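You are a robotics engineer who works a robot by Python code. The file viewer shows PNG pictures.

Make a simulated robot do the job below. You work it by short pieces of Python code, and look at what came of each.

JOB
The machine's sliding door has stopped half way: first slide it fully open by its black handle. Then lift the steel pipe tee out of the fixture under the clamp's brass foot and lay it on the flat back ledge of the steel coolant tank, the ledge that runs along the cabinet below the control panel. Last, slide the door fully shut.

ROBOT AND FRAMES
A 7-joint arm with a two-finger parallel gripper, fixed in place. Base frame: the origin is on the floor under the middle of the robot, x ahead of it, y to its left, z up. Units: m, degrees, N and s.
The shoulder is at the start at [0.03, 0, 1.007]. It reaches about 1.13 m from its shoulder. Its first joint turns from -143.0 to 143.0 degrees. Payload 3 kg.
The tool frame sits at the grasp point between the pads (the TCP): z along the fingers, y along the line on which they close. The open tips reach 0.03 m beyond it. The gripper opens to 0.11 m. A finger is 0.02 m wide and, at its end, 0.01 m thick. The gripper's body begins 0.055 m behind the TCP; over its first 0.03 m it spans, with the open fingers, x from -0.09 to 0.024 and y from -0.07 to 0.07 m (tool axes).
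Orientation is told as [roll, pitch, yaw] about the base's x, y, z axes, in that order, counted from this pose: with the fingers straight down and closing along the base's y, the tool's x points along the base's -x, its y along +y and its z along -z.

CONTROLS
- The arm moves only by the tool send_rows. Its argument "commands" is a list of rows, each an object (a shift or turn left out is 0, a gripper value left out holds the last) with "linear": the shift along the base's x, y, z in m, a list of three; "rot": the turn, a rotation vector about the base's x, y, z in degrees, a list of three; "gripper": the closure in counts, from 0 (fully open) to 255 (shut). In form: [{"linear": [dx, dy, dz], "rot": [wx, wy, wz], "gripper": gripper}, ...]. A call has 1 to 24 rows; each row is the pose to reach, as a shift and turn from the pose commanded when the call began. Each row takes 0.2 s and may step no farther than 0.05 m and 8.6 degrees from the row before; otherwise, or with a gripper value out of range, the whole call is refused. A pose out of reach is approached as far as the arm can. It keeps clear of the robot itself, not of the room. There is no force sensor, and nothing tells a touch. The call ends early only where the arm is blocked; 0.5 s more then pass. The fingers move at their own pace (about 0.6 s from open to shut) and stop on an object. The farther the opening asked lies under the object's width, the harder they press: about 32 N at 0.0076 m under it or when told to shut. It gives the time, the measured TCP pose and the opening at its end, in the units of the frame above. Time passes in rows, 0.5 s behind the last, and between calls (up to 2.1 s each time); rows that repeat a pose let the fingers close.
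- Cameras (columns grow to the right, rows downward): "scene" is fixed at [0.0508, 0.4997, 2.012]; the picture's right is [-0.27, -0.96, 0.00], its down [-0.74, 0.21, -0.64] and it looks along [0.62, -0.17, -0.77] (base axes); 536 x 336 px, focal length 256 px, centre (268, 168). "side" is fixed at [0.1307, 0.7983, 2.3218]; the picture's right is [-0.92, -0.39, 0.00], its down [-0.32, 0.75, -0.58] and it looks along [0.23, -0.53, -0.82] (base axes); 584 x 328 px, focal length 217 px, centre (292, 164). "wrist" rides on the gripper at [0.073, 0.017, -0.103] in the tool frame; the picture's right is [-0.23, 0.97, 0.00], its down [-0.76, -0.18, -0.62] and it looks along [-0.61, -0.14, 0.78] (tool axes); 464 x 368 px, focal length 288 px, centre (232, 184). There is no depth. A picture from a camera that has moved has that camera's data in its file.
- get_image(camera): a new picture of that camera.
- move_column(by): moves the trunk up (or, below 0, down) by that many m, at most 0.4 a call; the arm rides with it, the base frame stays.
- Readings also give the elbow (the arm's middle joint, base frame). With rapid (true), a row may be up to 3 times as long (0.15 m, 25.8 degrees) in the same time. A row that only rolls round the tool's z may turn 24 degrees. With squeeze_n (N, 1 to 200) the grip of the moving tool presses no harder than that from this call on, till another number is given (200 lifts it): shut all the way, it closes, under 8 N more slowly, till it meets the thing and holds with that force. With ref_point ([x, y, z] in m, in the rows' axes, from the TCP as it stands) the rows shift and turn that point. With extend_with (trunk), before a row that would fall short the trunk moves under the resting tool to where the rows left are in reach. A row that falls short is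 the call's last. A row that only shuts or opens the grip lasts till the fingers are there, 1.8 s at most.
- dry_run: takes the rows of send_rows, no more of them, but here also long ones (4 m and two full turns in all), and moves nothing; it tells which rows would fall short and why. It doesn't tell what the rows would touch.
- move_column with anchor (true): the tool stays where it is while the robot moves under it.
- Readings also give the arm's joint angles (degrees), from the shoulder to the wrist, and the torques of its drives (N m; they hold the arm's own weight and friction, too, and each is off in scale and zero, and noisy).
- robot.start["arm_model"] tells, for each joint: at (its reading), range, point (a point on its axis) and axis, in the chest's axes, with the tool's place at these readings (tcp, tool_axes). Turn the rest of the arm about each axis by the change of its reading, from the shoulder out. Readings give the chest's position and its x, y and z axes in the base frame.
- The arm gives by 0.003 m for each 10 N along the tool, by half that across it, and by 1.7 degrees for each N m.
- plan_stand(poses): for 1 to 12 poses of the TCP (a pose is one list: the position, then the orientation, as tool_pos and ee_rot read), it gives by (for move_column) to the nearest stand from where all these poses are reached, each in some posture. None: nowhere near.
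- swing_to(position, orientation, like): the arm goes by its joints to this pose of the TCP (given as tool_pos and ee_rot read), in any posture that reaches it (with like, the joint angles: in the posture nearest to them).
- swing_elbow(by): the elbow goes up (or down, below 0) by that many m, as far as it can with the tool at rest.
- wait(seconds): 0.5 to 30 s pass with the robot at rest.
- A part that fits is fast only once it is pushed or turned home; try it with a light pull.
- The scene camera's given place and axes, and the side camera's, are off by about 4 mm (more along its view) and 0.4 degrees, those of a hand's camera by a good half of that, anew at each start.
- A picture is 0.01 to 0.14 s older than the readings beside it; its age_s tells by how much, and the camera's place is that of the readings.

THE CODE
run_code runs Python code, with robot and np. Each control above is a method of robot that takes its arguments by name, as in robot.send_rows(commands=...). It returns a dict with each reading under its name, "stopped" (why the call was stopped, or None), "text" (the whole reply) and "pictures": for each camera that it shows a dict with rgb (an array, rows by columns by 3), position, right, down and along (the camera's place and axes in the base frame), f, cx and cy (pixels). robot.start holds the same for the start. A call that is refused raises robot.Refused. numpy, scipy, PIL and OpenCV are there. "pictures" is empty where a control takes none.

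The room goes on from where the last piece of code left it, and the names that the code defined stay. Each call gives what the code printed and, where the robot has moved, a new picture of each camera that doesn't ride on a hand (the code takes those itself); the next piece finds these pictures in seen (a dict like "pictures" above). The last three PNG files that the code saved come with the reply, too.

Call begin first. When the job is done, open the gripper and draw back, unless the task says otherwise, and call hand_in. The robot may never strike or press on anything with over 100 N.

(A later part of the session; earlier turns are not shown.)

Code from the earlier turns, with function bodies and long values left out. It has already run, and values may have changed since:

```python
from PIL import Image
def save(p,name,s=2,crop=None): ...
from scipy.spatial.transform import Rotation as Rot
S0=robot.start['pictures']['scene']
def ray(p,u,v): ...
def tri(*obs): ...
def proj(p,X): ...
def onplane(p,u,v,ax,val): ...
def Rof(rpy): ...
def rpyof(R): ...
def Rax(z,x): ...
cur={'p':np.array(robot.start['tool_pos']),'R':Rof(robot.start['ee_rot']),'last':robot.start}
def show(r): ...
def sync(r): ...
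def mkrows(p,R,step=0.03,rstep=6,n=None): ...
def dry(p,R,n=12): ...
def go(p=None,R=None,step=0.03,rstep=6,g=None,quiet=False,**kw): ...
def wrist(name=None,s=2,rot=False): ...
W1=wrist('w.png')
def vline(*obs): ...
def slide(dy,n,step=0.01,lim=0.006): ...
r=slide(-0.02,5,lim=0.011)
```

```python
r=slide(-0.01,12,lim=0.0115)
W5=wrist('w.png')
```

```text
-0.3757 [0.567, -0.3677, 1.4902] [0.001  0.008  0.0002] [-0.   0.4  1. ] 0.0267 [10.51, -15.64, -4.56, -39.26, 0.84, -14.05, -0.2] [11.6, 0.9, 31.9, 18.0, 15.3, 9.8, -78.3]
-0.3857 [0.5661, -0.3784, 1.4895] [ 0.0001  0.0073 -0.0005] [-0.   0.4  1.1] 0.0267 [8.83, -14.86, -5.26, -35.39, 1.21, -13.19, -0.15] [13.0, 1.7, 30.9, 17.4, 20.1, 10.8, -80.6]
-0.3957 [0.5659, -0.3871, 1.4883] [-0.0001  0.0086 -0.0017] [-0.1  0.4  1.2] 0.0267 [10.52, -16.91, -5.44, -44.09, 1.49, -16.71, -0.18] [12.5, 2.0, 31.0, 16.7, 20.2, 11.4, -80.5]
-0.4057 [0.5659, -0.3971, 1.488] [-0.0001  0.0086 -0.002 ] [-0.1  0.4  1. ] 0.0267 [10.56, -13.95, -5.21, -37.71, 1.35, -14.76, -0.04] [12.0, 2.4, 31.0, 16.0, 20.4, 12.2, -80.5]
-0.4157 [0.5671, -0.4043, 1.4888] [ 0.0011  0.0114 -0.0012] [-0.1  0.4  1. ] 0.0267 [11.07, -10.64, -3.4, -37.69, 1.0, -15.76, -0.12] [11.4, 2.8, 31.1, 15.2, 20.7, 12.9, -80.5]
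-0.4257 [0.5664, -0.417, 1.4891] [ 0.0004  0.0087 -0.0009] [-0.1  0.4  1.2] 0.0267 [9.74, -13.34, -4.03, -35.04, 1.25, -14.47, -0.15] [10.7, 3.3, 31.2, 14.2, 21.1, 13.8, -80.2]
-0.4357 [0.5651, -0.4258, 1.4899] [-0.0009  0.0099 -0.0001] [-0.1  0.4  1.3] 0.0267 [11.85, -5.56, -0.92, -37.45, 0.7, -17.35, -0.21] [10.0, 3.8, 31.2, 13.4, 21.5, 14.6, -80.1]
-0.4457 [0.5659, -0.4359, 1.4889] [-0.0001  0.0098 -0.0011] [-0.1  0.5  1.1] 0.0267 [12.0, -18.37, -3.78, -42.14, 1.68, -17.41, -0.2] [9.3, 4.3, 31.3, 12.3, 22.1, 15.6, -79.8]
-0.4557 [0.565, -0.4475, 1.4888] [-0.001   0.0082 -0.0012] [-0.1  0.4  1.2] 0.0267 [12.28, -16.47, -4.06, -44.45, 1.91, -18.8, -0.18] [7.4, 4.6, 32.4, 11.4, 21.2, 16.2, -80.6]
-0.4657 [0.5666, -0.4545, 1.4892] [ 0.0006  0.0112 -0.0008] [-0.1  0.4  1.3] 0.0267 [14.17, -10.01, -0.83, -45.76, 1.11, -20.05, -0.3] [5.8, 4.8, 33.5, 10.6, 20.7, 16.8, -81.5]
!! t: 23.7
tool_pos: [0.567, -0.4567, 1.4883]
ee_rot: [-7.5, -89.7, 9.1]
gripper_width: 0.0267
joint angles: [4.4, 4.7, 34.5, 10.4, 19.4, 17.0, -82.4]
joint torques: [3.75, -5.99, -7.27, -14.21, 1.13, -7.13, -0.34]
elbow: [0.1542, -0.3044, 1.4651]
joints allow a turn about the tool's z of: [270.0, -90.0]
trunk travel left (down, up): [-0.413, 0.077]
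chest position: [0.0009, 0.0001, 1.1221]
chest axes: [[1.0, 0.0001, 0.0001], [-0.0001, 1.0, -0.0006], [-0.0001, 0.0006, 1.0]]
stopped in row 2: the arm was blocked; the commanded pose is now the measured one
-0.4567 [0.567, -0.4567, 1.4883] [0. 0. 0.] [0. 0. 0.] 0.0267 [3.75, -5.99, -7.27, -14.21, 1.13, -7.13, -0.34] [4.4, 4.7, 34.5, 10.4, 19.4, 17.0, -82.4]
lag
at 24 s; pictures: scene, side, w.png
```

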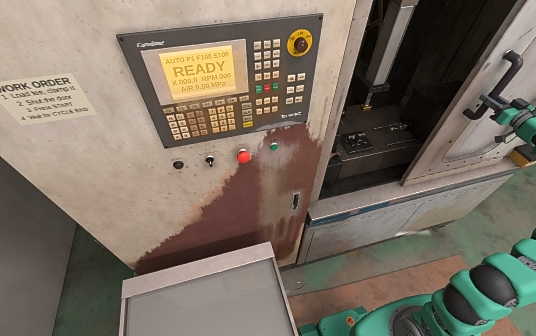

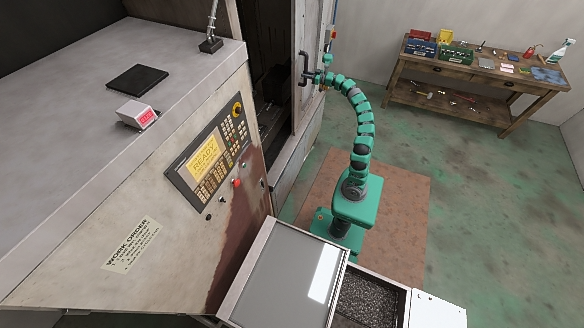

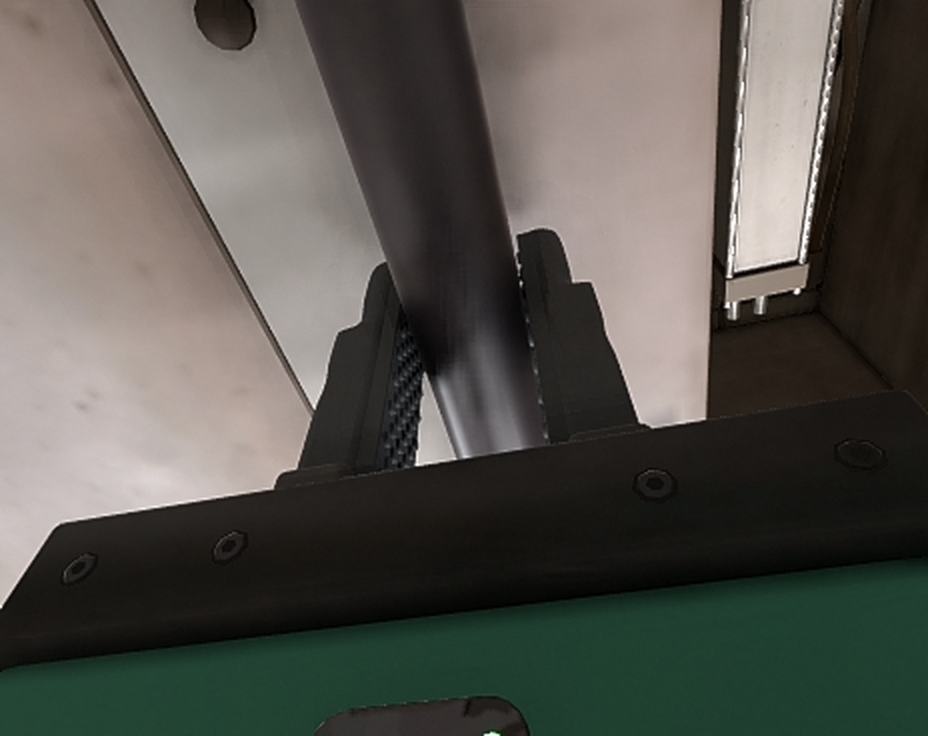

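```python
r=slide(-0.004,4,lim=0.0135)
```

```text
-0.4607 [0.5671, -0.4567, 1.4884] [0.0001 0.004  0.0001] [0.  0.  0.3] 0.0267 [9.31, -0.67, -0.74, -24.99, 0.24, -15.71, -0.34] [4.1, 4.9, 34.5, 10.0, 19.7, 17.4, -82.3]
-0.4647 [0.5671, -0.4567, 1.4884] [0.0001 0.008  0.0001] [-0.   0.2  0.6] 0.0267 [14.36, -2.65, 1.72, -43.37, 0.56, -22.95, -0.48] [3.8, 5.1, 34.5, 9.7, 20.0, 17.8, -82.2]
-0.4687 [0.5672, -0.4568, 1.4884] [0.0002 0.0119 0.0001] [-0.   0.1  0.9] 0.0267 [17.72, -5.45, 3.14, -51.96, 0.72, -29.25, -0.33] [3.5, 5.2, 34.6, 9.4, 20.3, 18.1, -82.1]
!! t: 25.7
tool_pos: [0.5673, -0.4568, 1.4884]
ee_rot: [-5.7, -89.6, 8.7]
gripper_width: 0.0267
joint angles: [3.4, 5.2, 34.5, 9.4, 20.3, 18.3, -82.1]
joint torques: [5.2, 0.16, -5.61, -15.31, 0.55, -9.6, -0.14]
elbow: [0.1619, -0.3082, 1.4645]
joints allow a turn about the tool's z of: [270.0, -90.0]
trunk travel left (down, up): [-0.414, 0.076]
chest position: [-0.0007, 0.0001, 1.1232]
chest axes: [[1.0, 0.0001, 0.0004], [-0.0001, 1.0, -0.0009], [-0.0004, 0.0009, 1.0]]
stopped in row 1: the arm was blocked; the commanded pose is now the measured one
-0.4568 [0.5673, -0.4568, 1.4884] [0. 0. 0.] [0. 0. 0.] 0.0267 [5.2, 0.16, -5.61, -15.31, 0.55, -9.6, -0.14] [3.4, 5.2, 34.5, 9.4, 20.3, 18.3, -82.1]
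lag
at 26 s; pictures: scene, side
```

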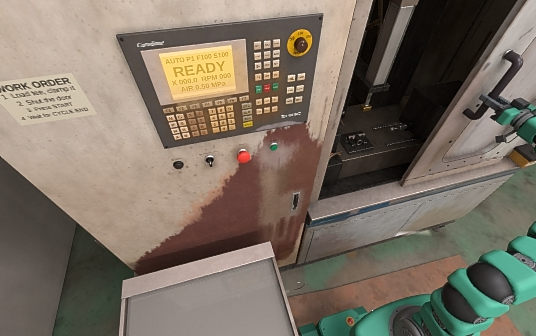

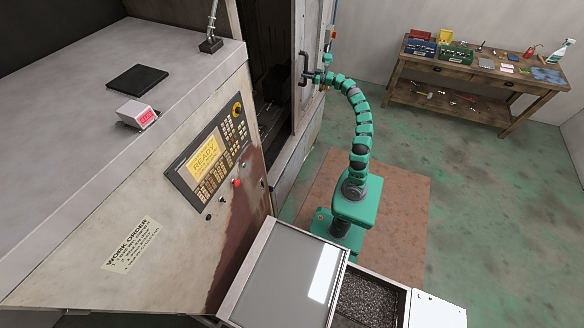

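```python
r=robot.send_rows(commands=[{'gripper':70}]);show(r)
r=go([0.47,-0.457,1.49],Rof([0,-90,0]),step=0.02)
r=go([0.47,-0.22,1.42],Rof([0,-50,0]),g=0)
W6=wrist('w.png')
print({k:v for k,v in W6.items() if k!='rgb'})
```

```text
t 27.5 pos [0.5672, -0.4616, 1.4875] rot [10.7, -89.5, -7.7] w 0.08 stopped None
  q [3.2, 5.4, 34.6, 9.0, 20.6, 18.6, -81.9] tq [0.82, -11.01, -12.46, -4.66, 1.78, -0.2, -0.08] elbow [0.1604, -0.3062, 1.465] trunk [-0.414, 0.076]
t 29.4 pos [0.4681, -0.4637, 1.4897] rot [151.3, -89.9, -151.6] w 0.08 stopped None
  q [31.7, 3.5, 30.2, 17.9, 32.2, 15.8, -91.5] tq [0.24, -11.28, -7.61, -3.13, 1.49, -0.12, -0.04] elbow [0.0558, -0.3057, 1.4899] trunk [-0.414, 0.076]
t 31.7 pos [0.4697, -0.2269, 1.4192] rot [-0.3, -49.7, -0.3] w 0.1098 stopped None
  q [41.1, -2.2, 2.8, 25.9, 34.7, 16.1, -57.4] tq [0.46, -12.02, 0.45, -7.39, 1.0, -0.8, -0.09] elbow [0.0998, -0.0895, 1.6195] trunk [-0.414, 0.076]
{'position': array([ 0.3451, -0.2092,  1.4294]), 'right': array([0.1569, 0.9727, 0.1709]), 'down': array([ 0.014 , -0.1752,  0.9845]), 'along': array([ 0.9875, -0.152 , -0.0412]), 'f': 287.6, 'cx': 232.0, 'cy': 184.0, 'age_s': 0.021}
at 32 s; pictures: scene, side, w.png
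```

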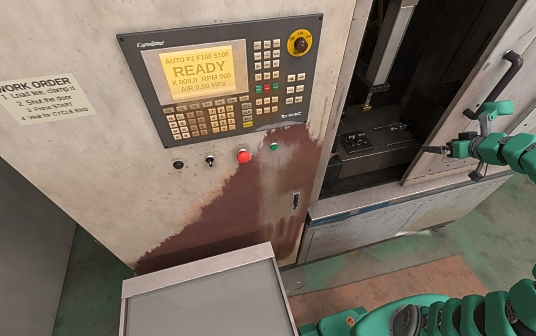

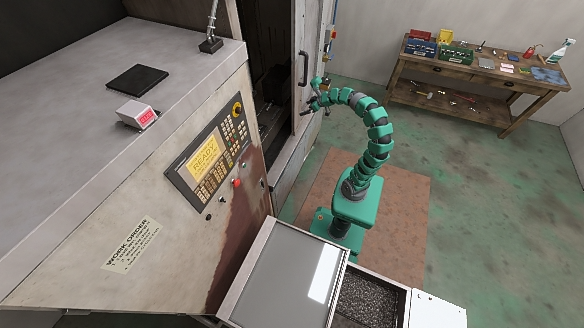

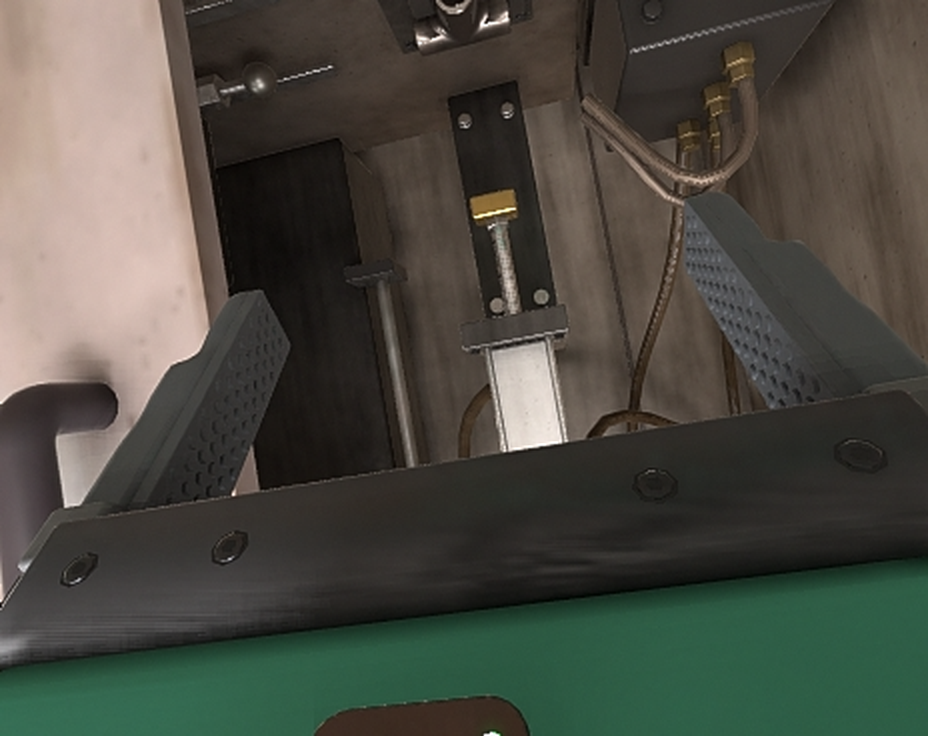

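```python
sync(cur['last'])
r=go([0.60,-0.21,1.25],Rof([0,-35,0]))
W7=wrist('w.png')
print({k:v for k,v in W7.items() if k!='rgb'})
```

```text
t 33.7 pos [0.5965, -0.2092, 1.25] rot [0.4, -35.0, -0.1] w 0.1098 stopped None
  q [31.8, 5.5, -4.9, 24.2, 39.6, 13.5, -51.3] tq [-0.43, -12.72, 1.36, -8.46, 0.63, 0.13, -0.04] elbow [0.278, -0.1038, 1.5552] trunk [-0.414, 0.076]
{'position': array([ 0.4793, -0.1917,  1.2927]), 'right': array([0.1816, 0.9736, 0.138 ]), 'down': array([ 0.265 , -0.1836,  0.9466]), 'along': array([ 0.947 , -0.1354, -0.2913]), 'f': 287.6, 'cx': 232.0, 'cy': 184.0, 'age_s': 0.045}
at 34 s; pictures: scene, side, w.png
```

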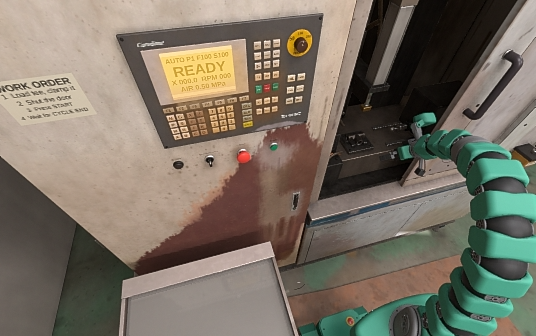

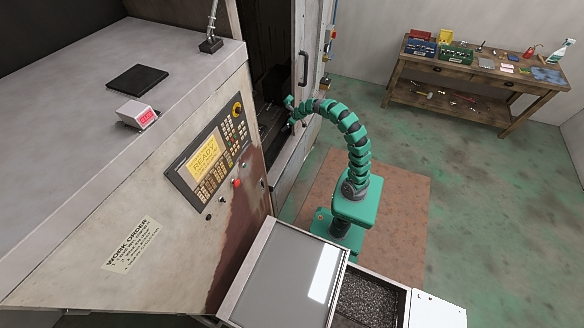

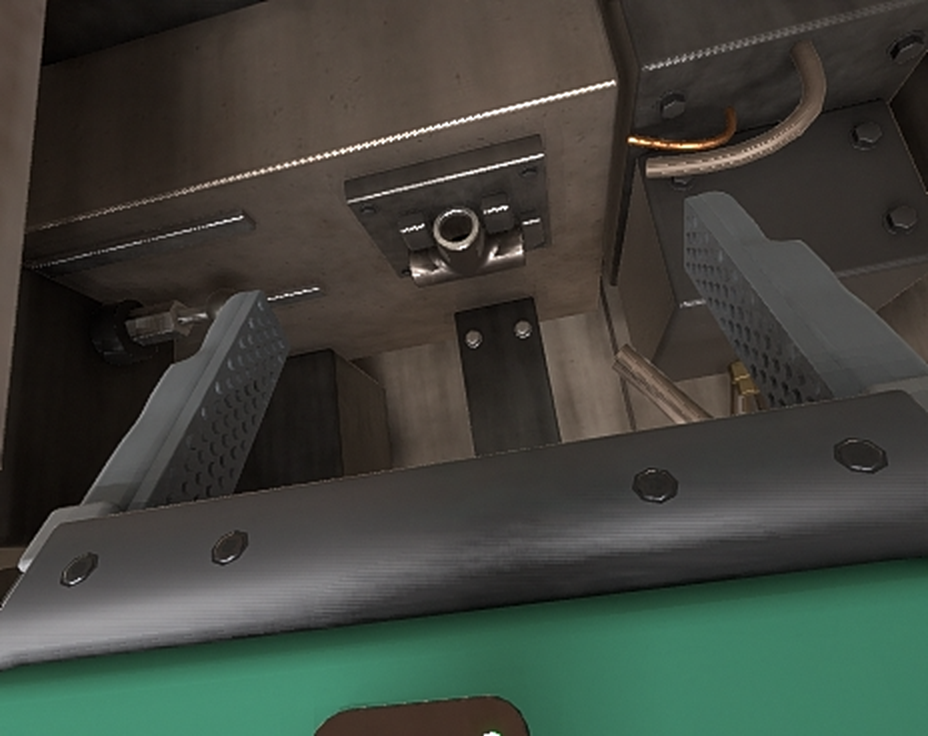

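```python
S2=seen['scene'];D2=seen['side']
print('branch',tri((W7,455/2,229/2),(W6,453/2,0),(S0,360,60+660/8)))
print('run left',tri((W7,522/2,247/2),(W6,509/2,15/2)),'right',tri((W7,413/2,268/2),(W6,417/2,36/2)))
print('foot',tri((W6,494/2,207/2),(W1,374/2,322/2),(S0,320+372/8,60+385/8)))
print('cyl plate',tri((W6,567/2,335/2),(W1,407/2,432/2)))
r=go([0.72,-0.21,1.19],Rof([0,-35,0]))
W8=wrist()
def saveup(p,name,s=4,crop=None):
    save(p,name,s,crop)
save(W8,'w.png',2)
```

```text
branch (array([ 0.8565, -0.2366,  1.0674]), [0.0014, 0.0078, 0.0092])
run left (array([ 0.9276, -0.1908,  1.0579]), [0.0002, 0.0002]) right (array([ 0.9175, -0.2861,  1.0606]), [0.0004, 0.0004])
foot (array([ 0.8962, -0.2326,  1.2549]), [0.0065, 0.0049, 0.004])
cyl plate (array([ 0.8512, -0.1929,  1.3947]), [0.0013, 0.0013])
t 35.2 pos [0.7176, -0.2068, 1.1878] rot [0.4, -35.0, 0.2] w 0.1098 stopped None
  q [31.7, 12.1, -8.8, 18.3, 39.0, 13.4, -41.0] tq [0.25, -19.77, 2.85, -9.93, 0.57, -0.27, -0.06] elbow [0.3826, -0.1215, 1.4802] trunk [-0.414, 0.076]
at 35 s; pictures: scene, side, w.png
```

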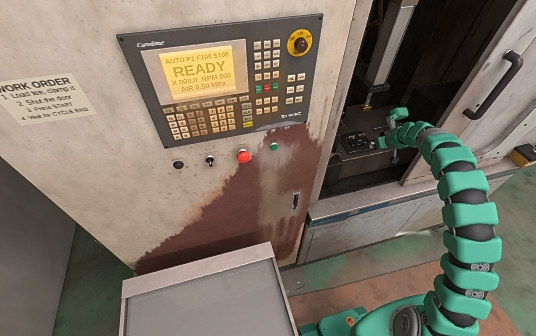

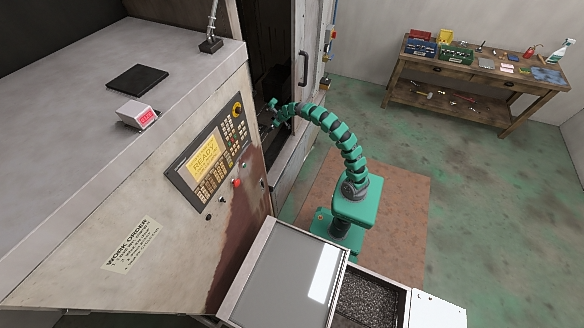

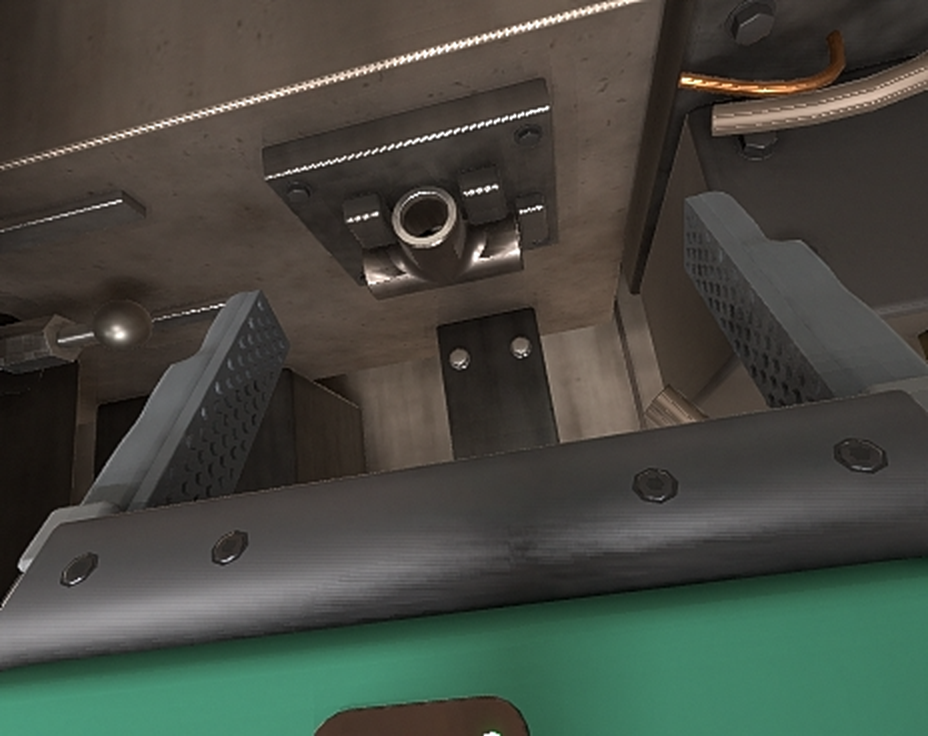

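```python
def zoom(p,name,crop,s=8,gamma=0.65,flip=False):
    a=(255*(np.asarray(p['rgb'])/255.)**gamma).astype(np.uint8)
    im=Image.fromarray(a).crop(crop);im=im.resize((im.width*s,im.height*s),Image.BICUBIC)
    if flip: im=im.rotate(180)
    im.save(name)
zoom(W8,'z8.png',(125,30,295,165),7)
zoom(W7,'z7.png',(165,55,295,155),8)
print('branch',tri((W8,425/2,217/2),(W7,455/2,229/2),(W6,453/2,0)))
print('ball',tri((W8,120/2,323/2),(W6,258/2,79/2)))
print('plate fl',tri((W8,549/2,110/2),(W7,544/2,154/2)),'fr',tri((W8,266/2,179/2),(W7,346/2,202/2)))
print('plate fl bottom',tri((W8,546/2,78/2),(W7,541/2,134/2)),'fr',tri((W8,264/2,147/2),(W7,345/2,180/2)))
print('copper tip',tri((W8,680/2,80/2),(W7,630/2,141/2)),'hose tip',tri((W8,714/2,119/2),(W7,648/2,167/2)))
print('upper hose',tri((W7,620/2,354/2),(W6,585/2,103/2)))
S3=seen['scene'];D3=seen['side']
zoom(S3,'sc.png',(330,80,450,190),8)
```

```text
branch (array([ 0.9083, -0.2436,  1.0377]), [0.0025, 0.0004, 0.0021])
ball (array([ 0.9236, -0.4677,  1.0545]), [0.001, 0.001])
plate fl (array([ 0.8452, -0.1634,  1.0311]), [0.0003, 0.0003]) fr (array([ 0.8394, -0.3135,  1.036 ]), [0.0005, 0.0005])
plate fl bottom (array([ 0.8282, -0.1636,  1.0269]), [0.0001, 0.0001]) fr (array([ 0.8324, -0.3103,  1.0221]), [0.0005, 0.0005])
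copper tip (array([ 0.8171, -0.1099,  1.0559]), [0.0009, 0.0009]) hose tip (array([ 0.8117, -0.1043,  1.082 ]), [0.0002, 0.0002])
upper hose (array([ 0.9188, -0.1332,  1.1698]), [0.0006, 0.0006])
at 35 s; pictures: z8.png, z7.png, sc.png
```

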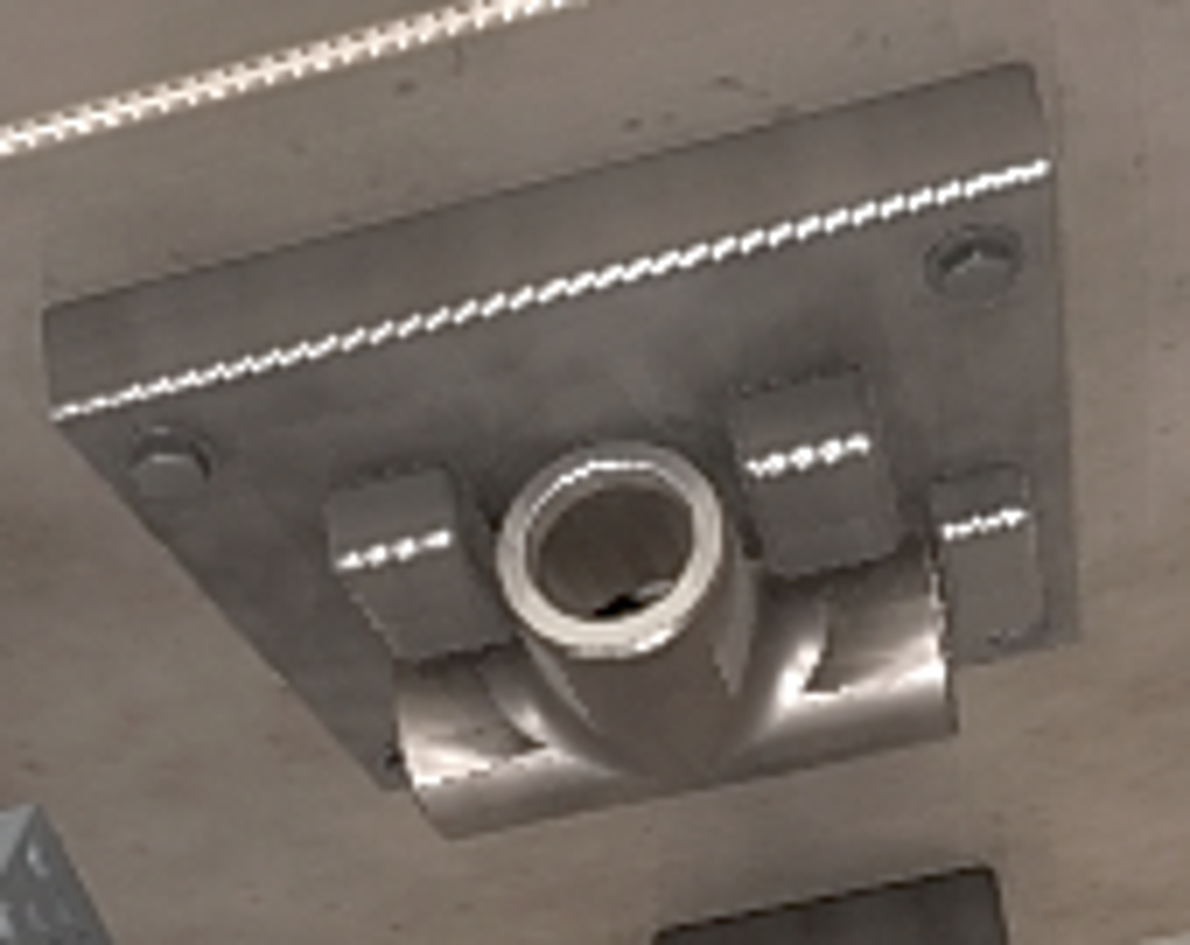

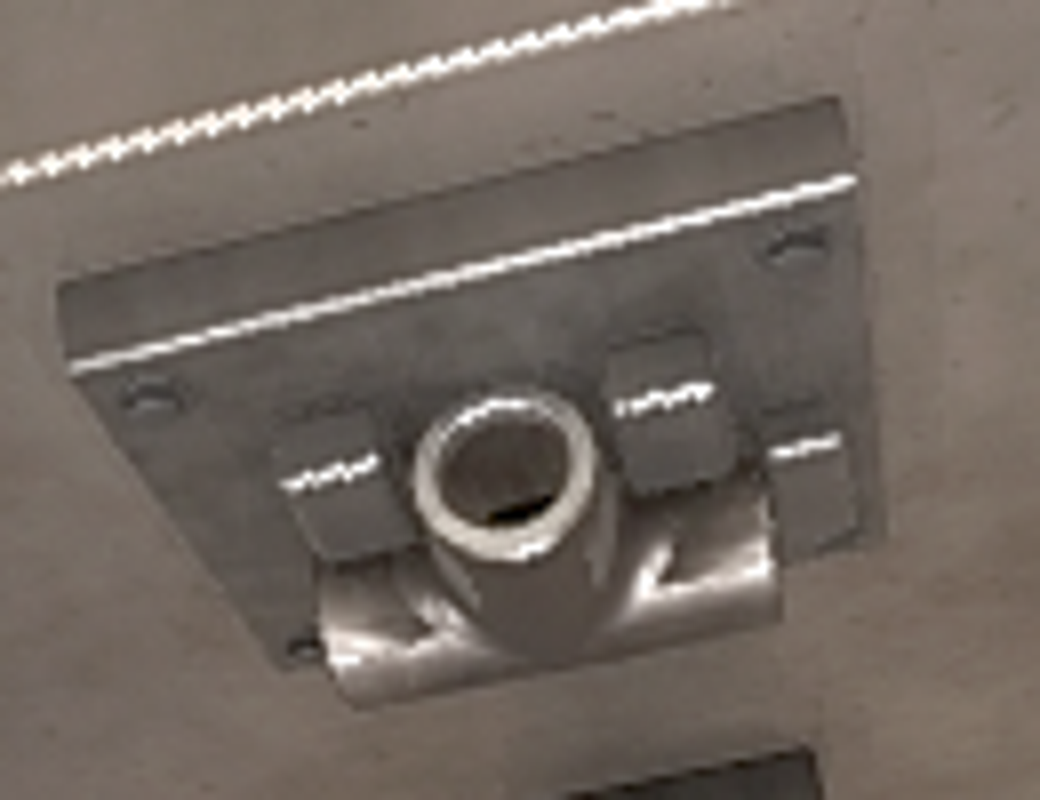

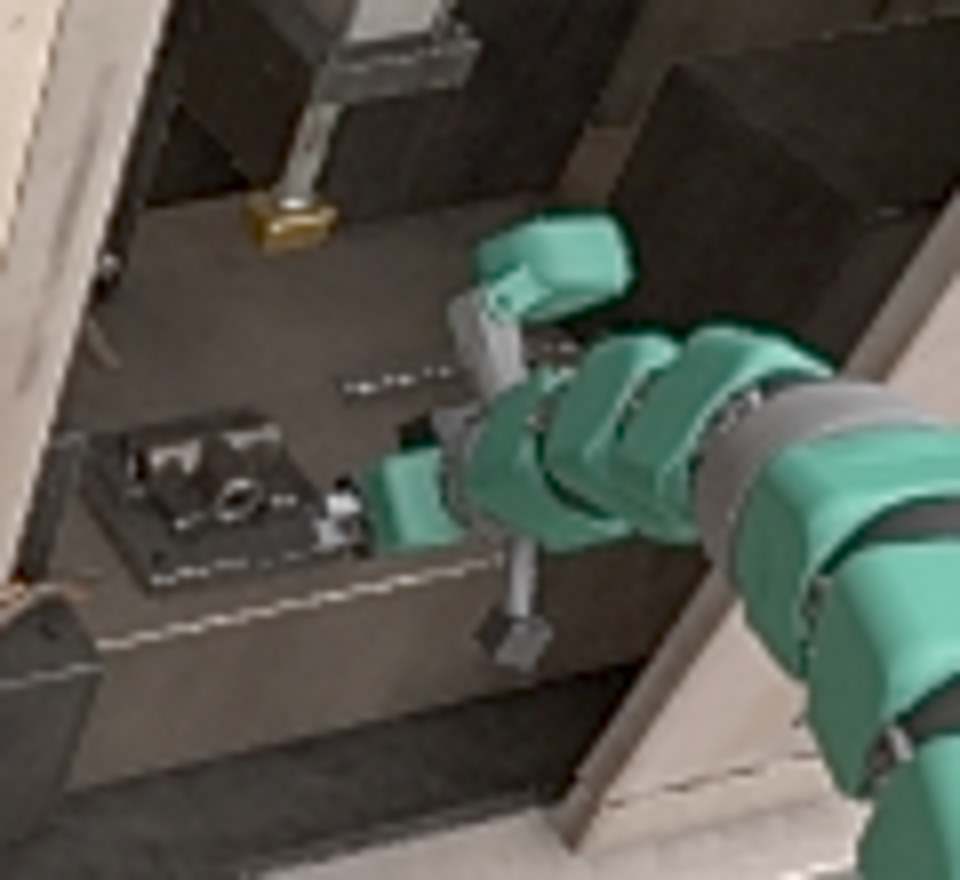

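```python
r=go([0.73,-0.285,1.18],Rof([0,-35,8]))
W9=wrist()
r=go([0.73,-0.225,1.13],Rof([0,-58,0]))
W10=wrist()
for p in (W9,W10):print(proj(p,[0.87,-0.238,1.06]))
save(W9,'w9.png');save(W10,'w10.png')
```

```text
t 36.4 pos [0.7307, -0.2835, 1.179] rot [0.3, -35.1, 8.2] w 0.1098 stopped None
  q [35.5, 15.5, -4.6, 14.3, 34.4, 17.0, -51.6] tq [0.17, -23.18, 2.87, -7.27, 0.85, -0.41, -0.07] elbow [0.3957, -0.2046, 1.4566] trunk [-0.414, 0.076]
t 38.0 pos [0.7304, -0.2233, 1.1301] rot [0.2, -58.3, 0.3] w 0.1098 stopped None
  q [-1.6, 11.1, 30.8, 21.8, 41.9, 0.5, -102.9] tq [0.4, -17.87, -6.89, -3.95, 0.0, 0.23, -0.1] elbow [0.3273, -0.2232, 1.3773] trunk [-0.414, 0.076]
[265.13403397 100.3496273 ]
[216.65062469  85.67948288]
at 38 s; pictures: scene, side, w9.png, w10.png
```

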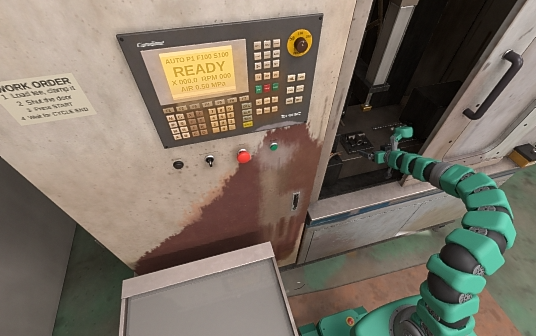

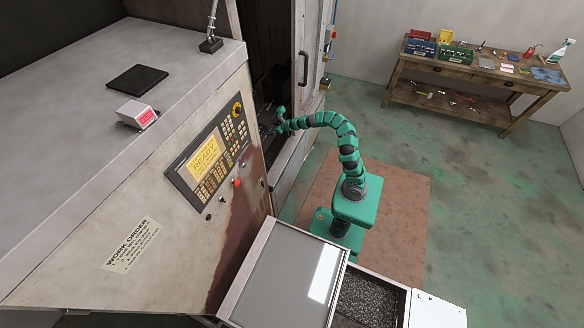

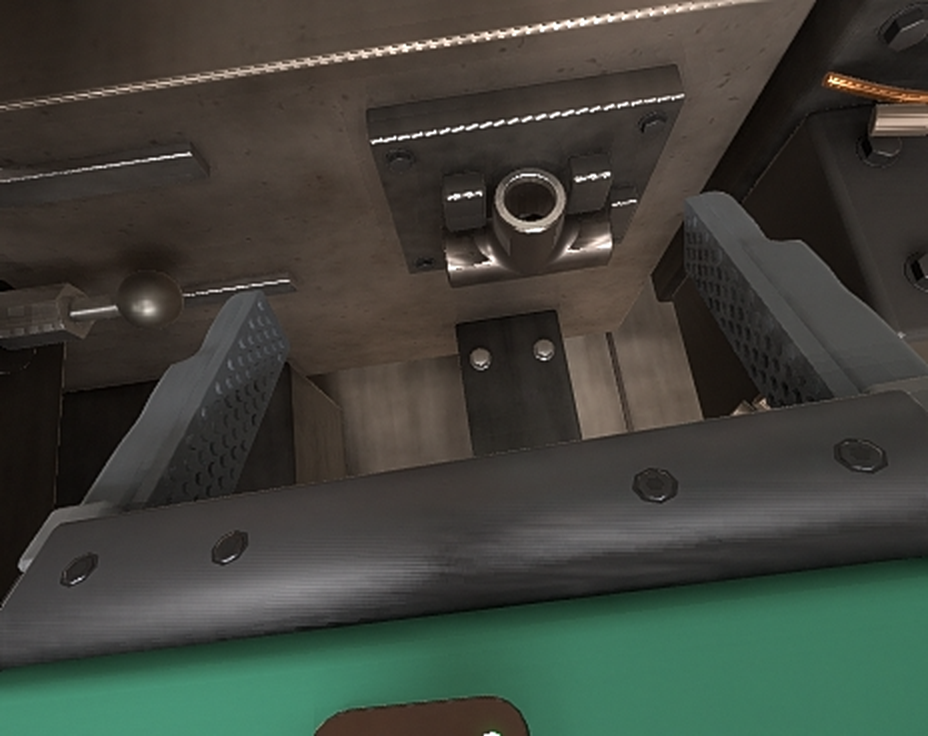

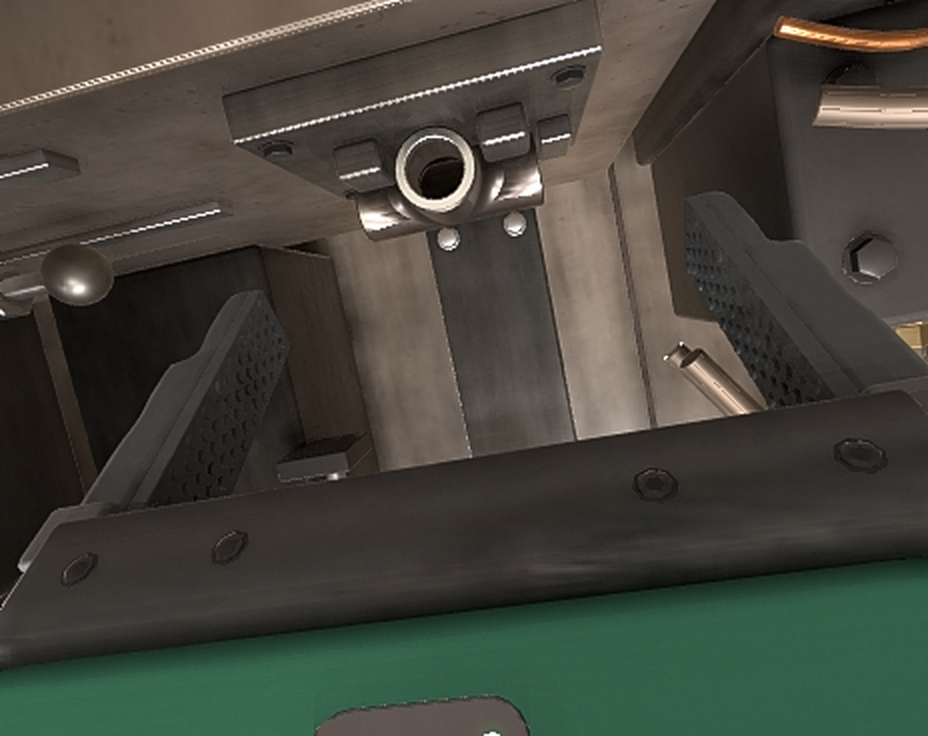

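```python
zoom(W9,'z9.png',(205,65,335,155),8)
zoom(W10,'z10.png',(160,40,300,130),8)
print('branch',tri((W8,425/2,217/2),(W7,455/2,229/2),(W9,530/2,200/2),(W10,435/2,169/2)))
print('plate fl',tri((W8,549/2,110/2),(W7,544/2,154/2),(W9,684/2,98/2),(W10,602/2,49/2)),'fr',tri((W8,266/2,179/2),(W7,346/2,202/2),(W9,370/2,143/2),(W10,233/2,142/2)))
print('plate fl bottom',tri((W8,546/2,78/2),(W7,541/2,134/2),(W9,677/2,65/2)),'fr',tri((W8,264/2,147/2),(W7,345/2,180/2),(W9,367/2,110/2),(W10,224/2,96/2)))
print('copper tip',tri((W8,680/2,80/2),(W7,630/2,141/2),(W9,828/2,78/2),(W10,778/2,27/2)),'hose tip',tri((W8,714/2,119/2),(W7,648/2,167/2),(W9,873/2,119/2),(W10,817/2,106/2)))
print('ball',tri((W8,120/2,323/2),(W6,258/2,79/2),(W9,149/2,300/2),(W10,77/2,275/2)))
```

```text
branch (array([ 0.8713, -0.238 ,  1.059 ]), [0.0005, 0.0014, 0.0003, 0.0009])
plate fl (array([ 0.836 , -0.1641,  1.0386]), [0.0007, 0.0006, 0.0006, 0.0009]) fr (array([ 0.8364, -0.3121,  1.0385]), [0.0006, 0.0006, 0.0001, 0.0002])
plate fl bottom (array([ 0.8365, -0.1629,  1.0199]), [0.0004, 0.0005, 0.0002]) fr (array([ 0.8349, -0.3112,  1.0207]), [0.001, 0.0002, 0.0006, 0.0007])
copper tip (array([ 0.8233, -0.1079,  1.0507]), [0.0006, 0.0014, 0.0007, 0.0003]) hose tip (array([ 0.8142, -0.1035,  1.0803]), [0.0003, 0.0002, 0.0007, 0.0006])
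ball (array([ 0.9196, -0.464 ,  1.0581]), [0.0022, 0.0015, 0.0007, 0.0019])
at 38 s; pictures: z9.png, z10.png
```

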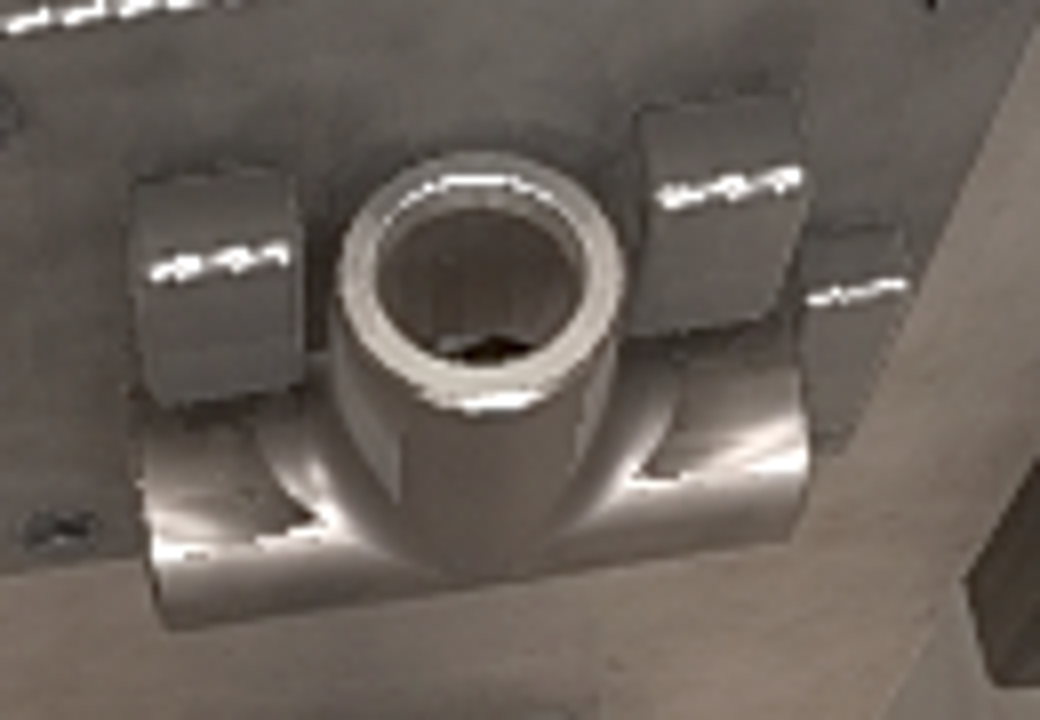

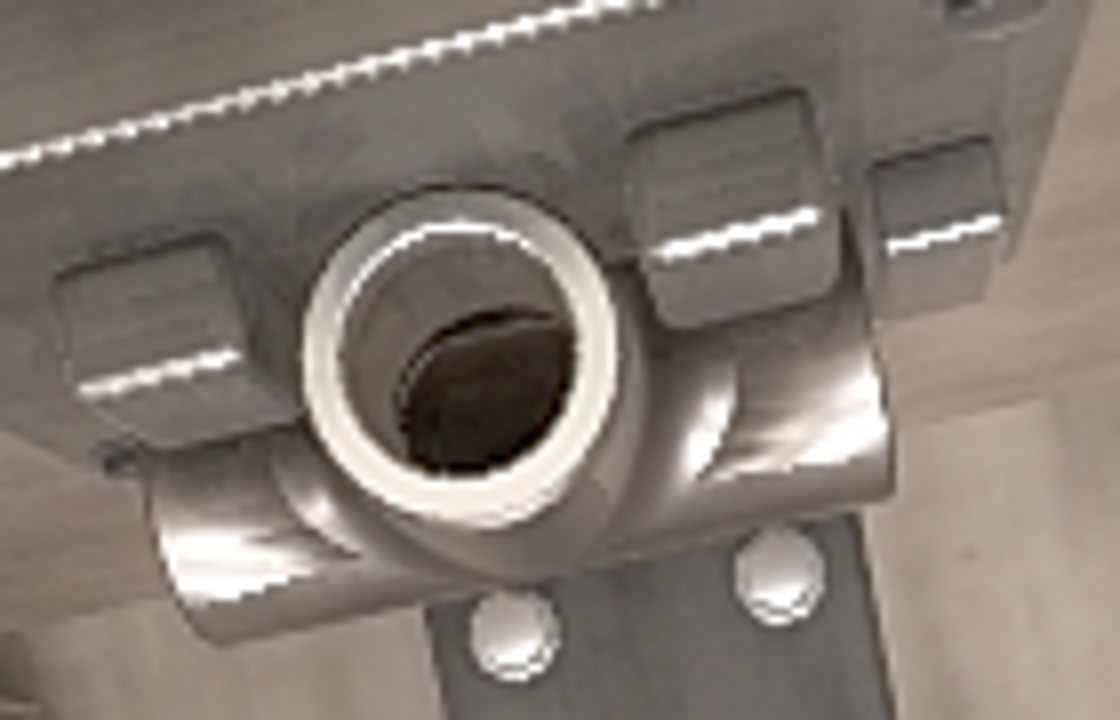

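```python
a8=lambda u,v:(W8,125+u/7,30+v/7)
a9=lambda u,v:(W9,205+u/8,65+v/8)
a10=lambda u,v:(W10,160+u/8,40+v/8)
print('blockL front top inner',tri(a8(745,468),a9(655,197),a10(652,255)),'outer',tri(a8(872,440),a9(805,178),a10(822,213)))
print('blockL back top inner',tri(a8(780,578),a9(635,338),a10(672,328)),'outer',tri(a8(897,550),a9(778,318),a10(836,292)))
print('blockR front top inner',tri(a8(452,537),a9(290,250),a10(242,353)),'outer',tri(a8(335,565),a9(148,272),a10(78,392)))
print('stop front top inner',tri(a8(940,530),a9(808,298),a10(885,247)),'outer',tri(a8(1028,515),a9(908,285),a10(1003,220)))
print('mouth',[onplane(*a10(u,v),0,0.8713) for u,v in [(303,360),(620,350),(460,185),(470,528)]])
print('run top ends',tri(a8(955,735),a9(790,540),a10(888,495)),tri(a8(447,838),a9(170,630),a10(215,645)))
from PIL import ImageDraw
def circle(c,ax,r,n=40):
    ax=np.array(ax,float);u=np.cross(ax,[0,0,1.]);u/=np.linalg.norm(u);v=np.cross(ax,u)
    return [np.array(c)+r*(np.cos(t)*u+np.sin(t)*v) for t in np.linspace(0,2*np.pi,n)]
def overlay(p,name,crop,s,lines,gamma=0.65):
    a=(255*(np.asarray(p['rgb'])/255.)**gamma).astype(np.uint8)
    im=Image.fromarray(a).crop(crop);im=im.resize((im.width*s,im.height*s),Image.BICUBIC);d=ImageDraw.Draw(im)
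    for L in lines:
        pts=[tuple((proj(p,X)-crop[:2])*s) for X in L];d.line(pts,fill=(0,255,0),width=1)
    im.save(name)
c=np.array([0.919,-0.238,1.059])
L=[circle(c+[-0.0477,0,0],[1,0,0],0.0185),circle(c+[0,0.0477,0],[0,1,0],0.0185),circle(c-[0,0.0477,0],[0,1,0],0.0185)]
overlay(W9,'z9.png',(205,65,335,155),8,L);overlay(W10,'z10.png',(160,40,300,130),8,L)
```

```text
blockL front top inner (array([ 0.8652, -0.2146,  1.0542]), [0.0006, 0.0006, 0.0009]) outer (array([ 0.8661, -0.1953,  1.0538]), [0.0006, 0.0005, 0.0005])
blockL back top inner (array([ 0.895 , -0.2142,  1.0559]), [0.0006, 0.0005, 0.0005]) outer (array([ 0.8941, -0.1943,  1.0563]), [0.0008, 0.0006, 0.0007])
blockR front top inner (array([ 0.8653, -0.2613,  1.0542]), [0.0006, 0.0004, 0.0009]) outer (array([ 0.8642, -0.28  ,  1.055 ]), [0.0006, 0.0003, 0.0005])
stop front top inner (array([ 0.9004, -0.1872,  1.0506]), [0.0005, 0.0005, 0.0006]) outer (array([ 0.9017, -0.1725,  1.0504]), [0.0002, 0.0004, 0.0005])
mouth [array([ 0.8713, -0.2549,  1.0553]), array([ 0.8713, -0.2193,  1.0622]), array([ 0.8713, -0.2334,  1.0407]), array([ 0.8713, -0.2399,  1.0776])]
run top ends (array([ 0.9235, -0.1909,  1.0766]), [0.0004, 0.0002, 0.0005]) (array([ 0.9214, -0.2838,  1.0773]), [0.0003, 0.0006, 0.0003])
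at 38 s; pictures: z9.png, z10.png
```

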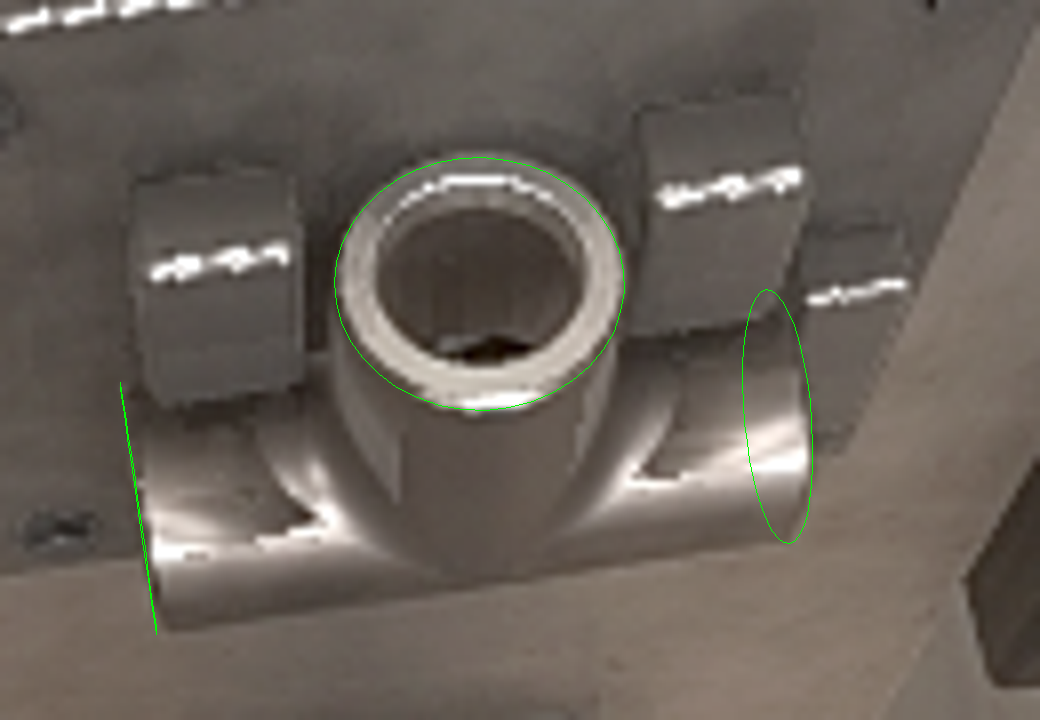

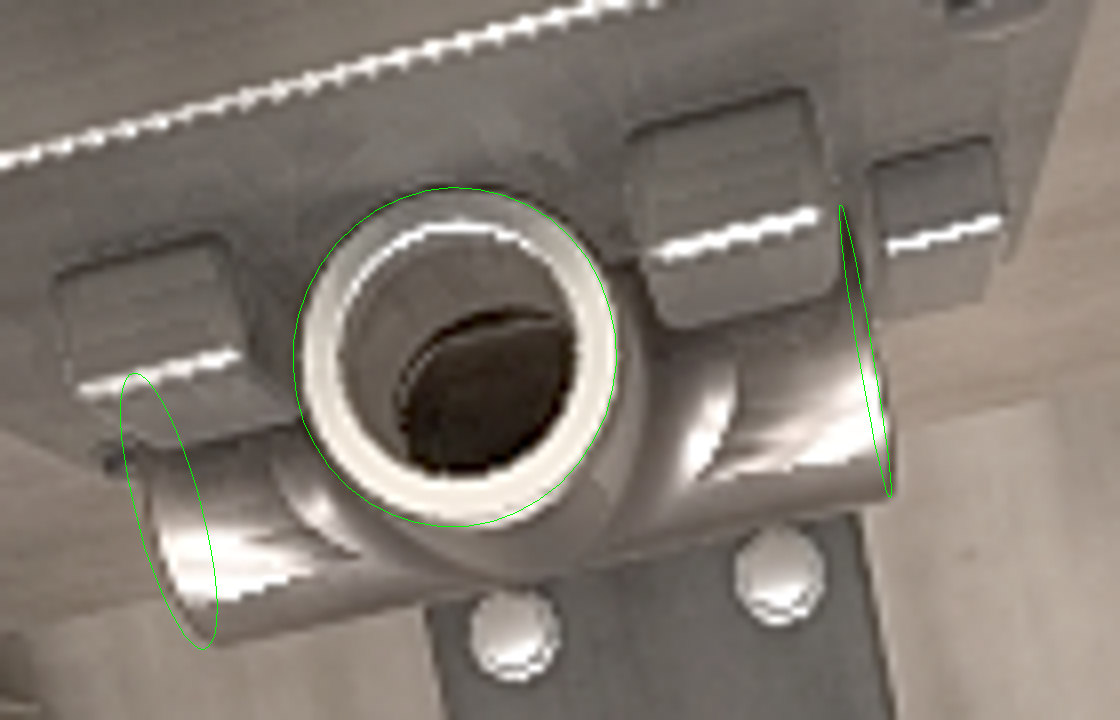

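```python
S4=seen['scene'];D4=seen['side']
def toolpts(r,pts):
    R=Rof(r['ee_rot']);return [np.array(r['tool_pos'])+R@np.array(q) for q in pts]
r=cur['last']
grid=[toolpts(r,[[x,0,-0.25],[x,0,0.03]]) for x in (0,-0.05,-0.1,-0.15,0.05,0.1)]+[toolpts(r,[[-0.15,0,z],[0.1,0,z]]) for z in (0,-0.05,-0.1,-0.15,-0.2)]
overlay(S4,'sc.png',(345,110,445,200),10,grid)
overlay(D4,'si.png',(245,85,325,160),12,grid)
zoom(W6,'z6.png',(215,80,300,185),8)
```

```text
at 38 s; pictures: sc.png, si.png, z6.png
```

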